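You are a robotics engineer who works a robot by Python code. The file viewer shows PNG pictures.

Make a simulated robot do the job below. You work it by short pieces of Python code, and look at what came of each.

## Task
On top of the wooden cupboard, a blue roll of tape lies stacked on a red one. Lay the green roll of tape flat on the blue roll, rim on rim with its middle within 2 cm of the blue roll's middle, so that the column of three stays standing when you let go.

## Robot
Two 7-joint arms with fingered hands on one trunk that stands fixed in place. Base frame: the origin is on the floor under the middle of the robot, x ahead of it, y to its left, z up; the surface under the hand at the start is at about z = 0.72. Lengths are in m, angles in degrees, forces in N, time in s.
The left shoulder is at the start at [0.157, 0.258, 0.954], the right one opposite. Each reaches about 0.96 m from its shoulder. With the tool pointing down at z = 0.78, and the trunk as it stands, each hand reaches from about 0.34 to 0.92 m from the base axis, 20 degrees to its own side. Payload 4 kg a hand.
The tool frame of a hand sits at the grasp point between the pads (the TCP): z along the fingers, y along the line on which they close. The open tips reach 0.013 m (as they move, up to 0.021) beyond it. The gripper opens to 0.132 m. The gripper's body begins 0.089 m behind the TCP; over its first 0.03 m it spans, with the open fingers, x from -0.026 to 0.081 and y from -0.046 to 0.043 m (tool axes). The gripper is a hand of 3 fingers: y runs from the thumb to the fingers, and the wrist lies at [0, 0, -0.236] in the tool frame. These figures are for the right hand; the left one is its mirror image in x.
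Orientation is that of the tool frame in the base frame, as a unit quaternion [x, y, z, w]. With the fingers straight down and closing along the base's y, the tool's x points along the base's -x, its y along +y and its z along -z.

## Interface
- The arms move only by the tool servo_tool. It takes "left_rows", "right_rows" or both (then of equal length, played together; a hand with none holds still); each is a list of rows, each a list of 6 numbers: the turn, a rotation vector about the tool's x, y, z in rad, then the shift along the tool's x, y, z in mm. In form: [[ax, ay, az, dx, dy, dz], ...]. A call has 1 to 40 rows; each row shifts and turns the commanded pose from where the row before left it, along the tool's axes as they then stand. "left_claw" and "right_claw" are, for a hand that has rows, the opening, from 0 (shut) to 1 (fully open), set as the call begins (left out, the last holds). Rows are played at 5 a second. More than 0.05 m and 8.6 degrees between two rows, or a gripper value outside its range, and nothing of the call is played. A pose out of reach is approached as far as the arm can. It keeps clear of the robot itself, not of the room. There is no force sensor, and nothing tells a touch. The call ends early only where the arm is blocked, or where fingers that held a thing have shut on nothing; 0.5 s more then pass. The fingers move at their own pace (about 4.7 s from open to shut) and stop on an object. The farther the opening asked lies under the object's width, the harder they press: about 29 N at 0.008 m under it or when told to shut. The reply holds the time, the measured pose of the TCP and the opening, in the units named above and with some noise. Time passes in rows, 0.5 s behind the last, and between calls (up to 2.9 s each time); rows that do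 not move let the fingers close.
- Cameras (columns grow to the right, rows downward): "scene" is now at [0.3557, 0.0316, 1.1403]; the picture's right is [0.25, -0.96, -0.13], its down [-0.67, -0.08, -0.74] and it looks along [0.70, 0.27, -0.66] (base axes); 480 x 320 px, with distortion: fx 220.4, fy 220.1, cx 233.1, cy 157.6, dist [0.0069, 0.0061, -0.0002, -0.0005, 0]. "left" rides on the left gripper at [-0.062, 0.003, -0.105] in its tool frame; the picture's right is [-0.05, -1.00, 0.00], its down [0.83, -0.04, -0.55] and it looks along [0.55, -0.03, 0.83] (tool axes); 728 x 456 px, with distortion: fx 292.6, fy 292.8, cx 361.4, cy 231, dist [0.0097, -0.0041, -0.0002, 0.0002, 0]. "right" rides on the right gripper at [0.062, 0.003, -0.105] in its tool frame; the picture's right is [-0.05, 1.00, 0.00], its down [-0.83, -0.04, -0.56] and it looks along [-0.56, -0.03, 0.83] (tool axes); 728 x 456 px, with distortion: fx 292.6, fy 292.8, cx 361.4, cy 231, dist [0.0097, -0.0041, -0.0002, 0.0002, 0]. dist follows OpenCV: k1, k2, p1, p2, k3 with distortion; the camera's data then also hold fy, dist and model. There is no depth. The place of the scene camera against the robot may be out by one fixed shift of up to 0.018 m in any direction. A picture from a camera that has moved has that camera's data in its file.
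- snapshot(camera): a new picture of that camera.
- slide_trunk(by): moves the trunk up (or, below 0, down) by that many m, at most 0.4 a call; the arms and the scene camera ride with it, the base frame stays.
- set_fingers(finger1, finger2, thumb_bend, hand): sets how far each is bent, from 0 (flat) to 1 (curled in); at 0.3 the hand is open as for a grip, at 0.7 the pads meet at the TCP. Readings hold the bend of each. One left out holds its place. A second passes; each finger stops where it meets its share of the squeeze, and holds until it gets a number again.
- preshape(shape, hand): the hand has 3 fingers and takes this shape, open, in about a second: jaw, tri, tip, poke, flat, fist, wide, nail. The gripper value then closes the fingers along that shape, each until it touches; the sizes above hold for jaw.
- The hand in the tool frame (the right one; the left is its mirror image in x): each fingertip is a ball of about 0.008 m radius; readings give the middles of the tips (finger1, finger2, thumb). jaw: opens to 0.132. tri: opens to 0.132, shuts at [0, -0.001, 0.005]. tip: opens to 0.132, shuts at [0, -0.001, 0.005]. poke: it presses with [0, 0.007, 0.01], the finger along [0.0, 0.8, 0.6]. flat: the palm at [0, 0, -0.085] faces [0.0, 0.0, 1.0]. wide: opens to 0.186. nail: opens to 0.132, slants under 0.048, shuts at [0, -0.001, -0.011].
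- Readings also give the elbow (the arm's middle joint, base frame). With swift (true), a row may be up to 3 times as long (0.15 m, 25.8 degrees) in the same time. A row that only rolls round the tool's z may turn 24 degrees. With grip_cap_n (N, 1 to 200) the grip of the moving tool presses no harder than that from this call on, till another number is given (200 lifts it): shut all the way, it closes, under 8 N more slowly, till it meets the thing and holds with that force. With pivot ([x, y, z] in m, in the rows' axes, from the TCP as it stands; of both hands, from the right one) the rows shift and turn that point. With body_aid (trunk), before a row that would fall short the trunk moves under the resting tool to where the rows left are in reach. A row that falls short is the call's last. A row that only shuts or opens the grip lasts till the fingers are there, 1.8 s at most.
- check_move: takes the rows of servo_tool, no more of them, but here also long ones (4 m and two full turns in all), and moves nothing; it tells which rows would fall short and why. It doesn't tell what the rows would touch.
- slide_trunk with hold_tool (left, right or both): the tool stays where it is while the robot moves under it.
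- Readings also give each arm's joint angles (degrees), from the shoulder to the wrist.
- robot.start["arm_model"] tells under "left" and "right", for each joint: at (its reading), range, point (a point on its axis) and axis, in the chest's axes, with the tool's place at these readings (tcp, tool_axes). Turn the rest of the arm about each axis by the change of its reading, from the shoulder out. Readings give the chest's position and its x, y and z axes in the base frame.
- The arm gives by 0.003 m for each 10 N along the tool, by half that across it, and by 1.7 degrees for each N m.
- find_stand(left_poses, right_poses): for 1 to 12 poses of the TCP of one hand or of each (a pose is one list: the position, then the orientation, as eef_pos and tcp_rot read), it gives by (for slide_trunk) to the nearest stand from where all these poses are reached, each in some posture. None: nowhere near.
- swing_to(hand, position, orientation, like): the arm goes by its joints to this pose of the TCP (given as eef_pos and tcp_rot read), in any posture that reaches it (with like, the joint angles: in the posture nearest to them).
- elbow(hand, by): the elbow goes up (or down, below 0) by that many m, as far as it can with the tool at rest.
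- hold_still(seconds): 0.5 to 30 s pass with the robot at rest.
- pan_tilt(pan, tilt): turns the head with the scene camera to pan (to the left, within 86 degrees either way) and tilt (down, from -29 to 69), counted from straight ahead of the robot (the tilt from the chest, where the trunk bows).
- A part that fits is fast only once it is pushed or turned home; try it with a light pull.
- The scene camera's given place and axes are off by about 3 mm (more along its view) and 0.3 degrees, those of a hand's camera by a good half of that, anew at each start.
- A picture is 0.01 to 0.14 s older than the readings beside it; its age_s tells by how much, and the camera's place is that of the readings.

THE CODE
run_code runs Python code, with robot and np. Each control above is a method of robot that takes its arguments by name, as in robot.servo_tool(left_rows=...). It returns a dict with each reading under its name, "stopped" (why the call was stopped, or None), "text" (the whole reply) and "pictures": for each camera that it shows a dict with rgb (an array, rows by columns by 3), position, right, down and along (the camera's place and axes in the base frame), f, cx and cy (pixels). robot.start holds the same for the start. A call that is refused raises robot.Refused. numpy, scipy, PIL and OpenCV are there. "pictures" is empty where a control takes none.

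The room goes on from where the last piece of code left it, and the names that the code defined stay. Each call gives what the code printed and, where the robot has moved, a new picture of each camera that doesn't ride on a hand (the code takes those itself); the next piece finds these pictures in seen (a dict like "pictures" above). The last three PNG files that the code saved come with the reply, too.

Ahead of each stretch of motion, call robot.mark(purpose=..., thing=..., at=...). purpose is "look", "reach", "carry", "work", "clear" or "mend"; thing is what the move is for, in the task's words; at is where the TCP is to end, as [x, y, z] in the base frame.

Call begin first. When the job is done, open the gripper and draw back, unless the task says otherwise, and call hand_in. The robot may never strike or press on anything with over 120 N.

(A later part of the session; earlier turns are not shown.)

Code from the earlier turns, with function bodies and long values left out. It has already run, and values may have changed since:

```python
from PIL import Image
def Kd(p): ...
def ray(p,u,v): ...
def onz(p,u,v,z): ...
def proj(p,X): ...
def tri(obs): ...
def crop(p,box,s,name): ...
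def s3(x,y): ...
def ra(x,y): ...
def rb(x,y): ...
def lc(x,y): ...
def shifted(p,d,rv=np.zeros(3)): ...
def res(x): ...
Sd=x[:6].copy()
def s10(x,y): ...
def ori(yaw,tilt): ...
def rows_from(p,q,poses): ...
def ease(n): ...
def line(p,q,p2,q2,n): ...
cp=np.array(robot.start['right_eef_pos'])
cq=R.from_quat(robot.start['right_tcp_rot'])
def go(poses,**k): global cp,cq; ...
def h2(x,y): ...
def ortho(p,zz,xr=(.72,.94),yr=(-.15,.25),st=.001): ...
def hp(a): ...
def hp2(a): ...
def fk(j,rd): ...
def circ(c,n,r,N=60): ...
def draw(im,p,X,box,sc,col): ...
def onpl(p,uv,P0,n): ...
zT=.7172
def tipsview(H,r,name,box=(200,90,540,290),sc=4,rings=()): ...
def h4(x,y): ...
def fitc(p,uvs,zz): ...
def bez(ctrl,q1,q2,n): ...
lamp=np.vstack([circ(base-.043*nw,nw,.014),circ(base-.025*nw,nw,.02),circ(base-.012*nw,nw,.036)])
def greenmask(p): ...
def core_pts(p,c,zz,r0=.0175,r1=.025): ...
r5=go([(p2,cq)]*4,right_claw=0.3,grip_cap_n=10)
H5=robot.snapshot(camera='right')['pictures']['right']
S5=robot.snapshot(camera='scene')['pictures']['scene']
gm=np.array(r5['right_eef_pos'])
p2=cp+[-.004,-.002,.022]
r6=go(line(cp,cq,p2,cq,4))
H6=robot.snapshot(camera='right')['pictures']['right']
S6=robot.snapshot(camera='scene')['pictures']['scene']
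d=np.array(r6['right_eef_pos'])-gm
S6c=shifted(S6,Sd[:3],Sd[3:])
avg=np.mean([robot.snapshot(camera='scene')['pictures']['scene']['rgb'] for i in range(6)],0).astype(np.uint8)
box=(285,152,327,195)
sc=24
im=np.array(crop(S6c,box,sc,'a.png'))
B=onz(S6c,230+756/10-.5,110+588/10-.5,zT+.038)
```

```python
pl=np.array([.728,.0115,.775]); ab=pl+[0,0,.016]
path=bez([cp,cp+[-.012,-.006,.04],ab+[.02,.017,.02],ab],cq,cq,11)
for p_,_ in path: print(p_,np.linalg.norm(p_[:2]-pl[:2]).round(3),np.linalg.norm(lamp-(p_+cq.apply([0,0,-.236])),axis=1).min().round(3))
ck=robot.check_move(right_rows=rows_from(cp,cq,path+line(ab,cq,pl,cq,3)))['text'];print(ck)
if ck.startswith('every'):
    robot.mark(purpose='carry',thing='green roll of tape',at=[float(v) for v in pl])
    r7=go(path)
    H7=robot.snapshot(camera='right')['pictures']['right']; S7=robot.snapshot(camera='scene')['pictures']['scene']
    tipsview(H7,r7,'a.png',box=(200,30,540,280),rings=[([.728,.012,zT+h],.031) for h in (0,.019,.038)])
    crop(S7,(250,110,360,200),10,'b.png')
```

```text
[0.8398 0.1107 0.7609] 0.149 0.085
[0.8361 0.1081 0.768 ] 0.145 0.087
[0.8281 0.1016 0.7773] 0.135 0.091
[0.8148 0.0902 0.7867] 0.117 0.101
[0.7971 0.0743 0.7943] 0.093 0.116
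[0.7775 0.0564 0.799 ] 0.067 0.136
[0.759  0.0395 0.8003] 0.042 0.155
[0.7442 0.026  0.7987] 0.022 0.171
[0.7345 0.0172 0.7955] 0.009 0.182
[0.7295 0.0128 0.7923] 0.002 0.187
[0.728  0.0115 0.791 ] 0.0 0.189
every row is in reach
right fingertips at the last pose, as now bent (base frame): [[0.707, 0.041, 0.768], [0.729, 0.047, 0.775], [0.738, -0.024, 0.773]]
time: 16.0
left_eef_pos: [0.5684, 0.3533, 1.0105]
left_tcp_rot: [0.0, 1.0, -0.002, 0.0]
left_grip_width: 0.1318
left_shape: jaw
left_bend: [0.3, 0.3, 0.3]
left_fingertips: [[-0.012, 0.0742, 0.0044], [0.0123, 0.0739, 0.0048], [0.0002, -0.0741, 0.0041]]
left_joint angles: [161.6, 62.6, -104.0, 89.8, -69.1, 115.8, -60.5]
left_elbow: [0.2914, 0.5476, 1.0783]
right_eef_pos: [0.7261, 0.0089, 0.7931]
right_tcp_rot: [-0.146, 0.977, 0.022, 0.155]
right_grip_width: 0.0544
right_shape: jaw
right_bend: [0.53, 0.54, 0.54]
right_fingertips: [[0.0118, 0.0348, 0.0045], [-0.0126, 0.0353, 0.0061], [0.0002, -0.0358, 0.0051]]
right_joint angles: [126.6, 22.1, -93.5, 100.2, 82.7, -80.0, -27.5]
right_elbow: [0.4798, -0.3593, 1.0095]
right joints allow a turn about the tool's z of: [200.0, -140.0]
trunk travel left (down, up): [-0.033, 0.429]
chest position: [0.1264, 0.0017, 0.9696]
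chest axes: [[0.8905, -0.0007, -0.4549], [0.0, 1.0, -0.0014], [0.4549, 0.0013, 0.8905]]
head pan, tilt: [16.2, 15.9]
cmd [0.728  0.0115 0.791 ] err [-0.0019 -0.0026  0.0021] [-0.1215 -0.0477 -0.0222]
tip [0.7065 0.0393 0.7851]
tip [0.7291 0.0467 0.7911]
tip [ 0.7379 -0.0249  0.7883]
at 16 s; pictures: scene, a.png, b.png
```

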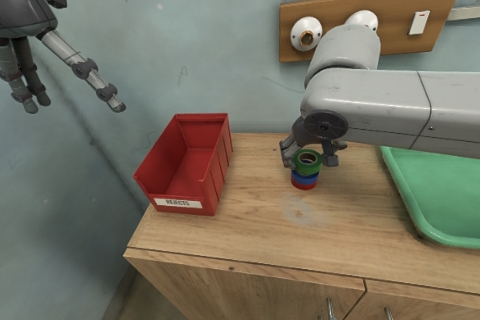

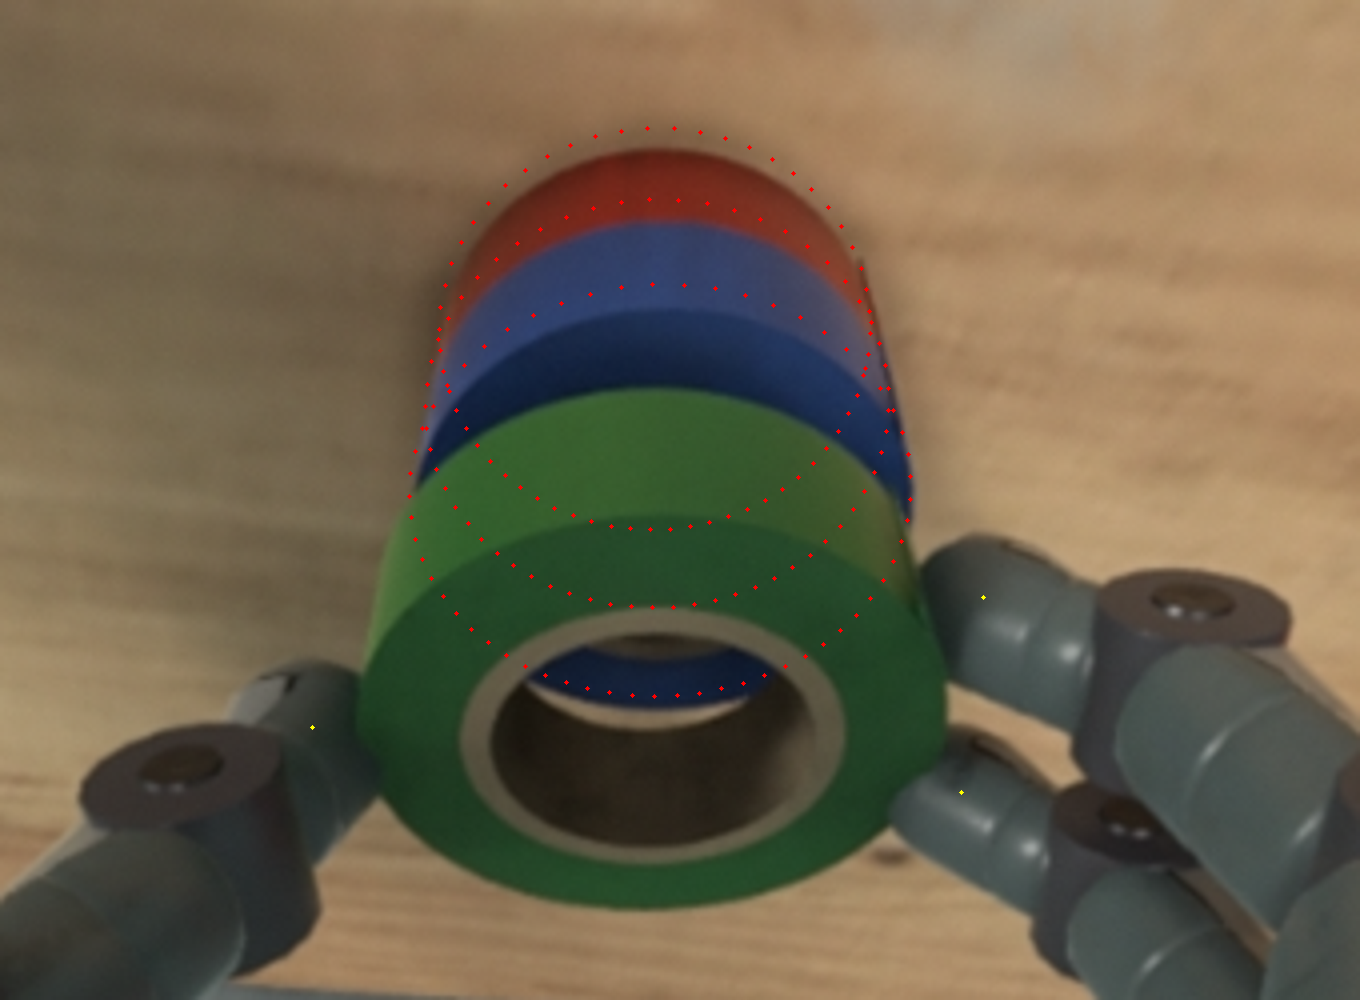

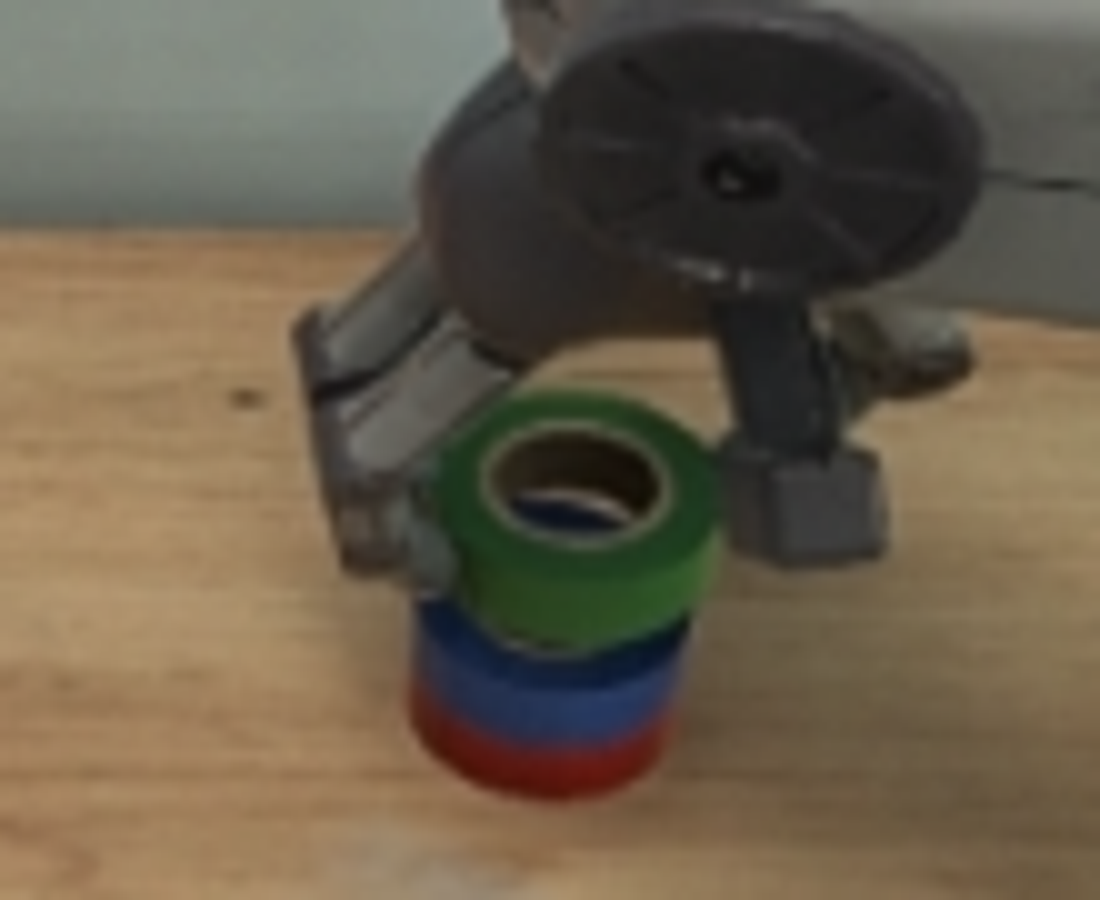

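```python
def h7(x,y): return (200+x/4-.5,30+y/4-.5)
zg=zT+.019+(H7['position'][2]-.8180)
c=(.728,.012)
for it in range(2):
    uv=core_pts(H7,c,zg); f=fitc(H7,uv,zg); c=f[0][:2]
print('green',zg,f)
print('green outer',fitc(H7,[h7(*a) for a in [(357,715),(650,514),(948,705),(645,911),(450,572),(850,565),(450,857),(830,862)]],zg))
bp=[h7(*a) for a in [(665,308),(500,362),(425,460),(820,357),(912,490),(650,711),(560,696),(750,694)]]
for zz in (.7532,.7552,.7572): print('blue',zz,fitc(H7,bp,zz))
S7c=shifted(S7,Sd[:3],Sd[3:]); print('scene green',onz(S7c,250+577/10-.5,110+485/10-.5,zg))
```

```text
green 0.792 (array([0.7293, 0.0107, 0.0205]), np.float64(0.00020038541627184075))
green outer (array([0.729 , 0.0105, 0.0307]), np.float64(0.0006186688741082261))
blue 0.7532 (array([0.7323, 0.0134, 0.0317]), np.float64(0.00041806705214984113))
blue 0.7552 (array([0.7308, 0.0129, 0.0311]), np.float64(0.0004111339336125737))
blue 0.7572 (array([0.7292, 0.0125, 0.0306]), np.float64(0.0004042008149330728))
scene green [0.7249 0.0105 0.792 ]
at 16 s; pictures: none, as the robot has not moved
```

```python
pl=cp+[.0018,.002,-.017]
robot.mark(purpose='carry',thing='green roll of tape',at=[float(v) for v in pl])
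r8=go(line(cp,cq,pl,cq,5))
H8=robot.snapshot(camera='right')['pictures']['right']; S8=robot.snapshot(camera='scene')['pictures']['scene']
tipsview(H8,r8,'a.png',box=(200,30,540,280))
crop(S8,(250,110,360,200),10,'b.png')
```

```text
time: 17.4
left_eef_pos: [0.568, 0.3532, 1.0108]
left_tcp_rot: [0.0, 1.0, -0.002, 0.0]
left_grip_width: 0.1318
left_shape: jaw
left_bend: [0.3, 0.3, 0.3]
left_fingertips: [[-0.012, 0.0742, 0.0044], [0.0123, 0.0739, 0.0048], [0.0002, -0.0741, 0.0041]]
left_joint angles: [161.6, 62.6, -104.0, 89.8, -69.1, 115.7, -60.5]
left_elbow: [0.2914, 0.5476, 1.0783]
right_eef_pos: [0.729, 0.0133, 0.7762]
right_tcp_rot: [-0.145, 0.977, 0.022, 0.155]
right_grip_width: 0.054
right_shape: jaw
right_bend: [0.53, 0.54, 0.54]
right_fingertips: [[0.0118, 0.0348, 0.0045], [-0.0126, 0.0353, 0.0061], [0.0002, -0.0358, 0.0051]]
right_joint angles: [125.0, 21.6, -94.3, 99.7, 81.0, -78.7, -27.3]
right_elbow: [0.4806, -0.3512, 0.9999]
right joints allow a turn about the tool's z of: [200.0, -140.0]
trunk travel left (down, up): [-0.033, 0.429]
chest position: [0.126, 0.0016, 0.9698]
chest axes: [[0.8908, -0.0006, -0.4544], [0.0, 1.0, -0.0014], [0.4544, 0.0012, 0.8908]]
head pan, tilt: [16.2, 15.9]
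cmd [0.7298 0.0135 0.774 ] err [-0.0008 -0.0002  0.0022] [-0.1038 -0.0451 -0.1341]
tip [0.7095 0.0437 0.7682]
tip [0.732  0.0511 0.7742]
tip [ 0.7407 -0.0206  0.7714]
at 17 s; pictures: scene, a.png, b.png
```

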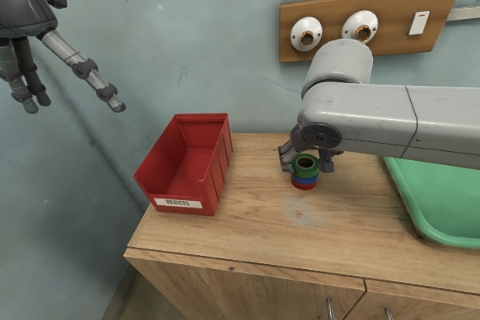

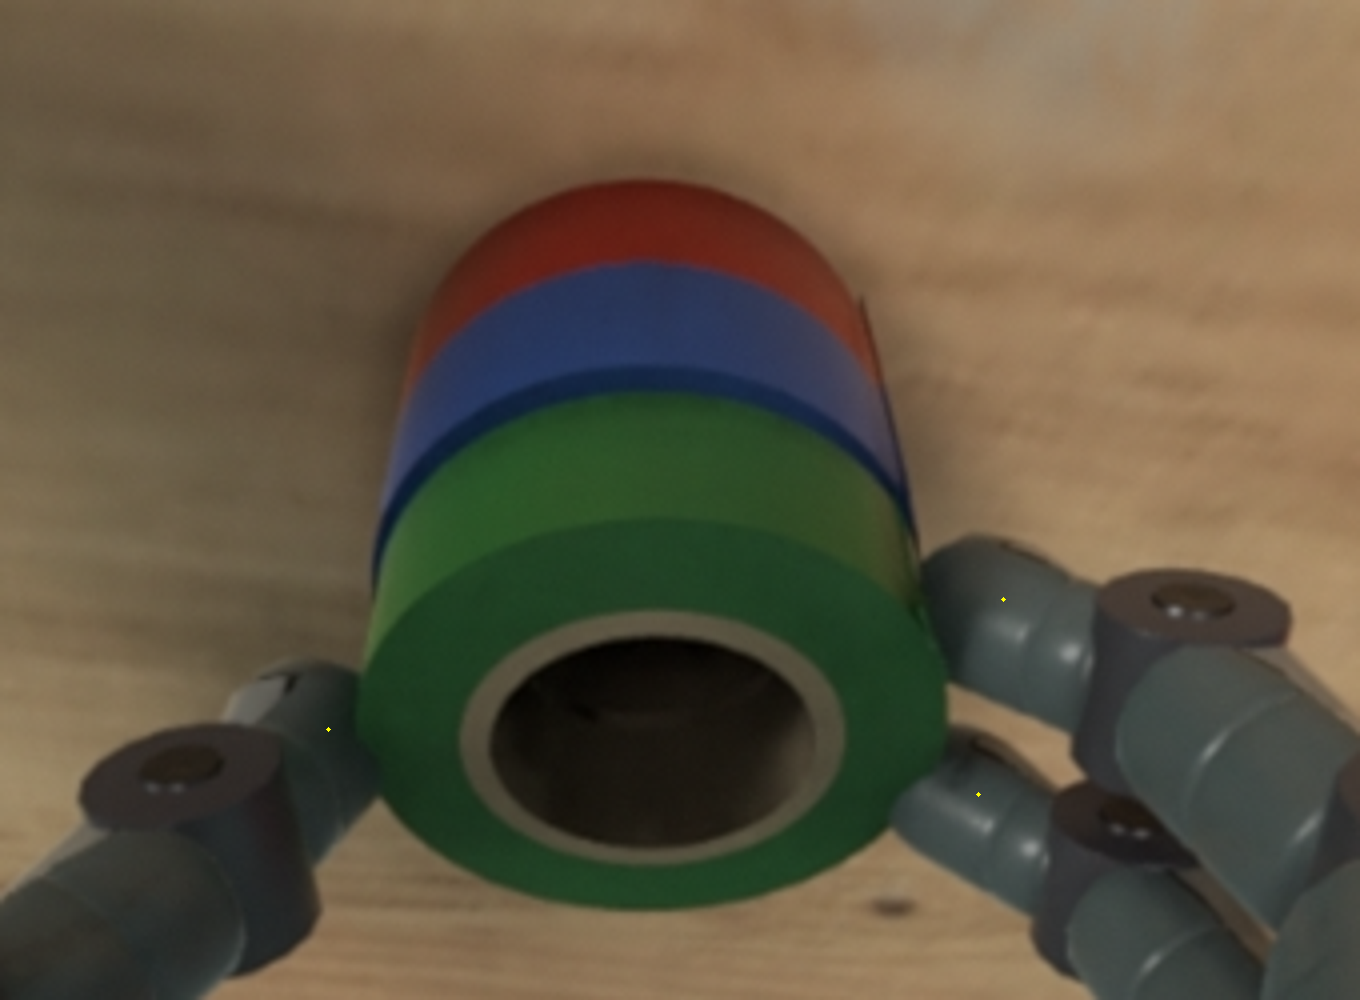

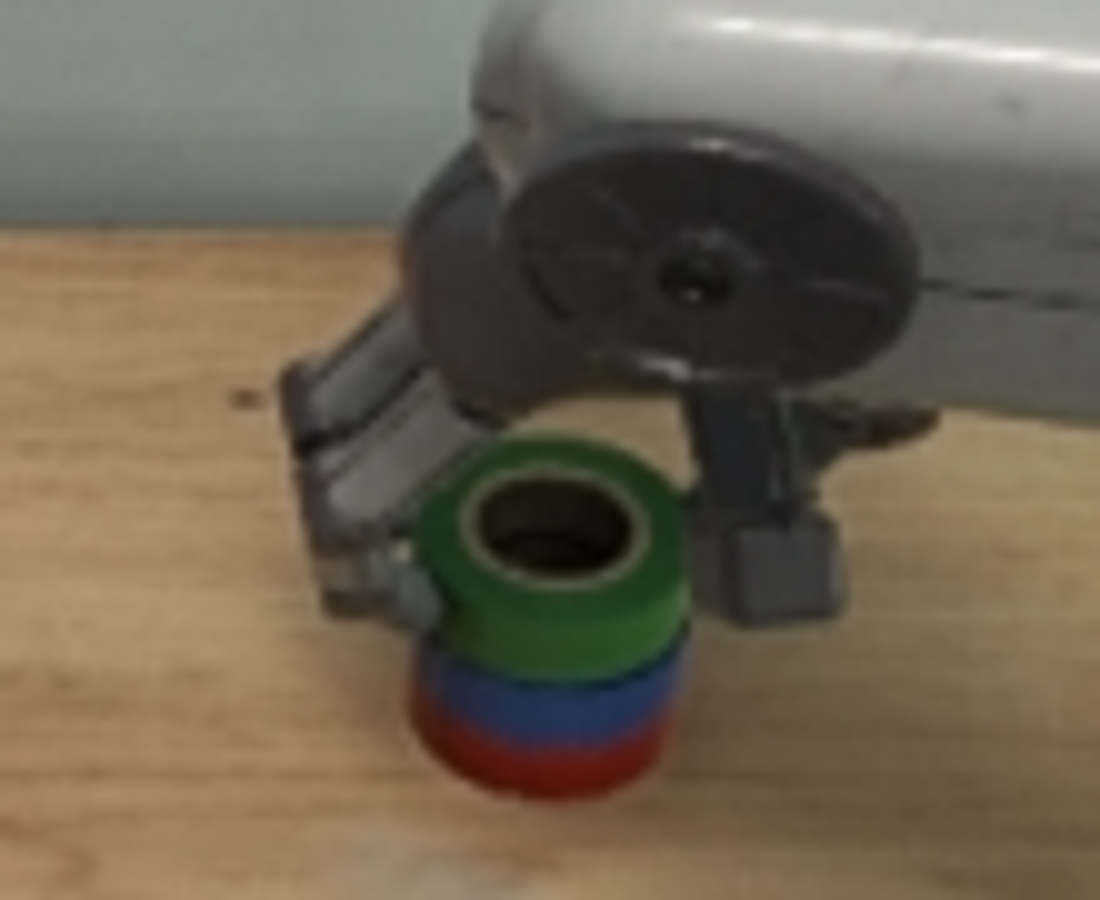

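```python
end=cp+[-.075,-.07,.135]
path=[(cp,cq)]*5+bez([cp,cp+[-.008,-.002,.09],end],cq,cq,10)
ck=robot.check_move(right_rows=rows_from(cp,cq,path))['text'];print(ck)
if ck.startswith('every'):
    robot.mark(purpose='clear',thing='green roll of tape',at=[float(v) for v in end])
    r9=go(path,right_claw=1.0)
    H9=robot.snapshot(camera='right')['pictures']['right']; S9=robot.snapshot(camera='scene')['pictures']['scene']
    crop(H9,(0,0,728,456),2,'a.png')
    crop(S9,(250,110,360,200),10,'b.png')
```

```text
every row is in reach
right fingertips at the last pose, as now bent (base frame): [[0.634, -0.027, 0.902], [0.656, -0.021, 0.908], [0.665, -0.092, 0.906]]
time: 22.2
left_eef_pos: [0.5684, 0.3533, 1.0104]
left_tcp_rot: [0.0, 1.0, -0.002, 0.0]
left_grip_width: 0.1318
left_shape: jaw
left_bend: [0.3, 0.3, 0.3]
left_fingertips: [[-0.012, 0.0742, 0.0044], [0.0123, 0.0739, 0.0048], [0.0002, -0.0741, 0.0041]]
left_joint angles: [161.6, 62.6, -104.0, 89.7, -69.1, 115.8, -60.6]
left_elbow: [0.2914, 0.5476, 1.0783]
right_eef_pos: [0.6537, -0.0591, 0.9102]
right_tcp_rot: [-0.145, 0.977, 0.021, 0.156]
right_grip_width: 0.132
right_shape: jaw
right_bend: [0.3, 0.29, 0.29]
right_fingertips: [[0.0118, 0.0736, 0.0057], [-0.0125, 0.0742, 0.0046], [-0.0004, -0.0749, 0.0048]]
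right_joint angles: [136.1, 35.2, -84.1, 114.8, 95.0, -90.6, -26.3]
right_elbow: [0.4337, -0.4274, 1.0564]
right joints allow a turn about the tool's z of: [200.0, -140.0]
trunk travel left (down, up): [-0.033, 0.429]
chest position: [0.1262, 0.0013, 0.9694]
chest axes: [[0.8905, -0.0004, -0.455], [0.0, 1.0, -0.001], [0.455, 0.0009, 0.8905]]
head pan, tilt: [16.2, 15.9]
cmd [ 0.6548 -0.0565  0.909 ] err [-0.0011 -0.0026  0.0012] [-0.199  -0.1737 -0.1545]
at 22 s; pictures: scene, a.png, b.png
```

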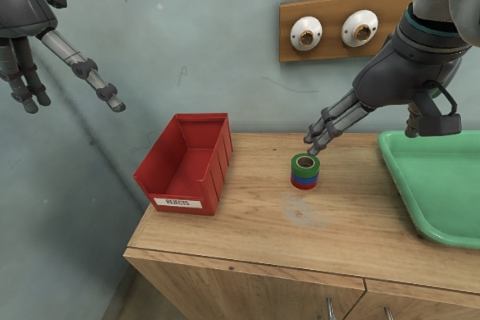

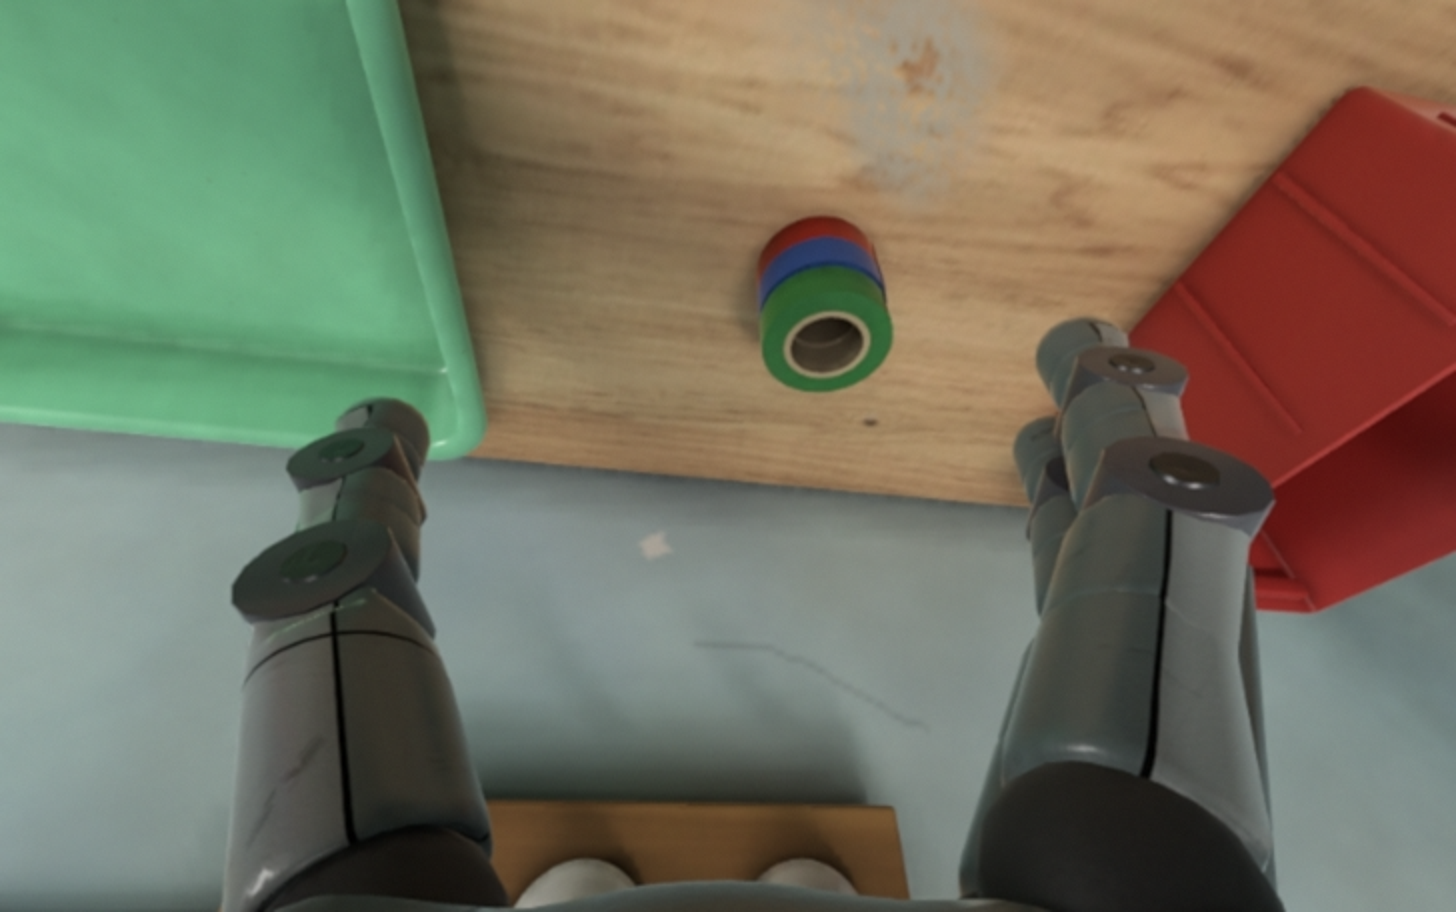

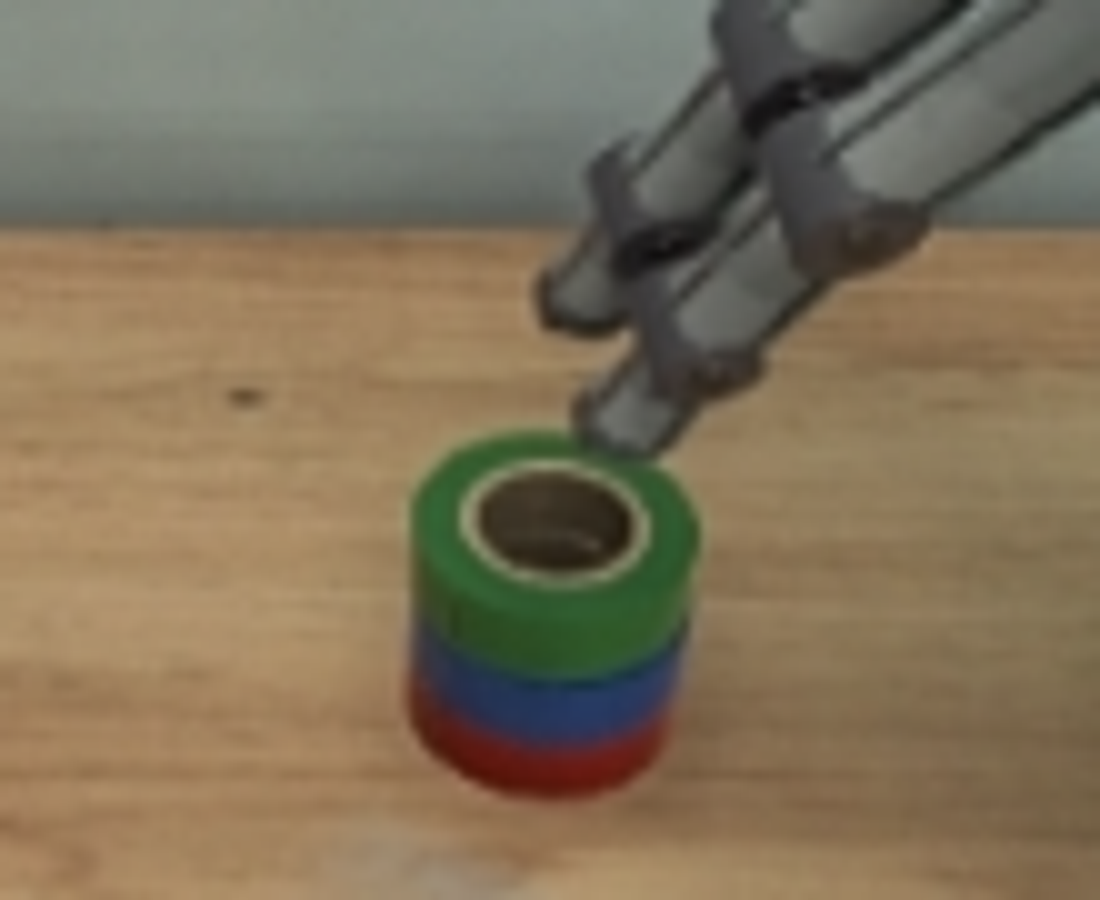

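```python
S9c=shifted(S9,Sd[:3],Sd[3:])
print('scene: green',onz(S9c,250+556/10-.5,110+523/10-.5,zT+.057),'blue',B)
print('hand: green',fitc(H9,core_pts(H9,(.732,.013),zT+.057,.016,.026),zT+.057),'blue (0.7308,0.0129)')
```

```text
scene: green [0.7306 0.0133 0.7742] blue [0.7282 0.0126 0.7552]
hand: green (array([0.7346, 0.014 , 0.0208]), np.float64(0.00021292753336243572)) blue (0.7308,0.0129)
at 22 s; pictures: none, as the robot has not moved
```

Request:
hand_in()

```text
Handed in.
```

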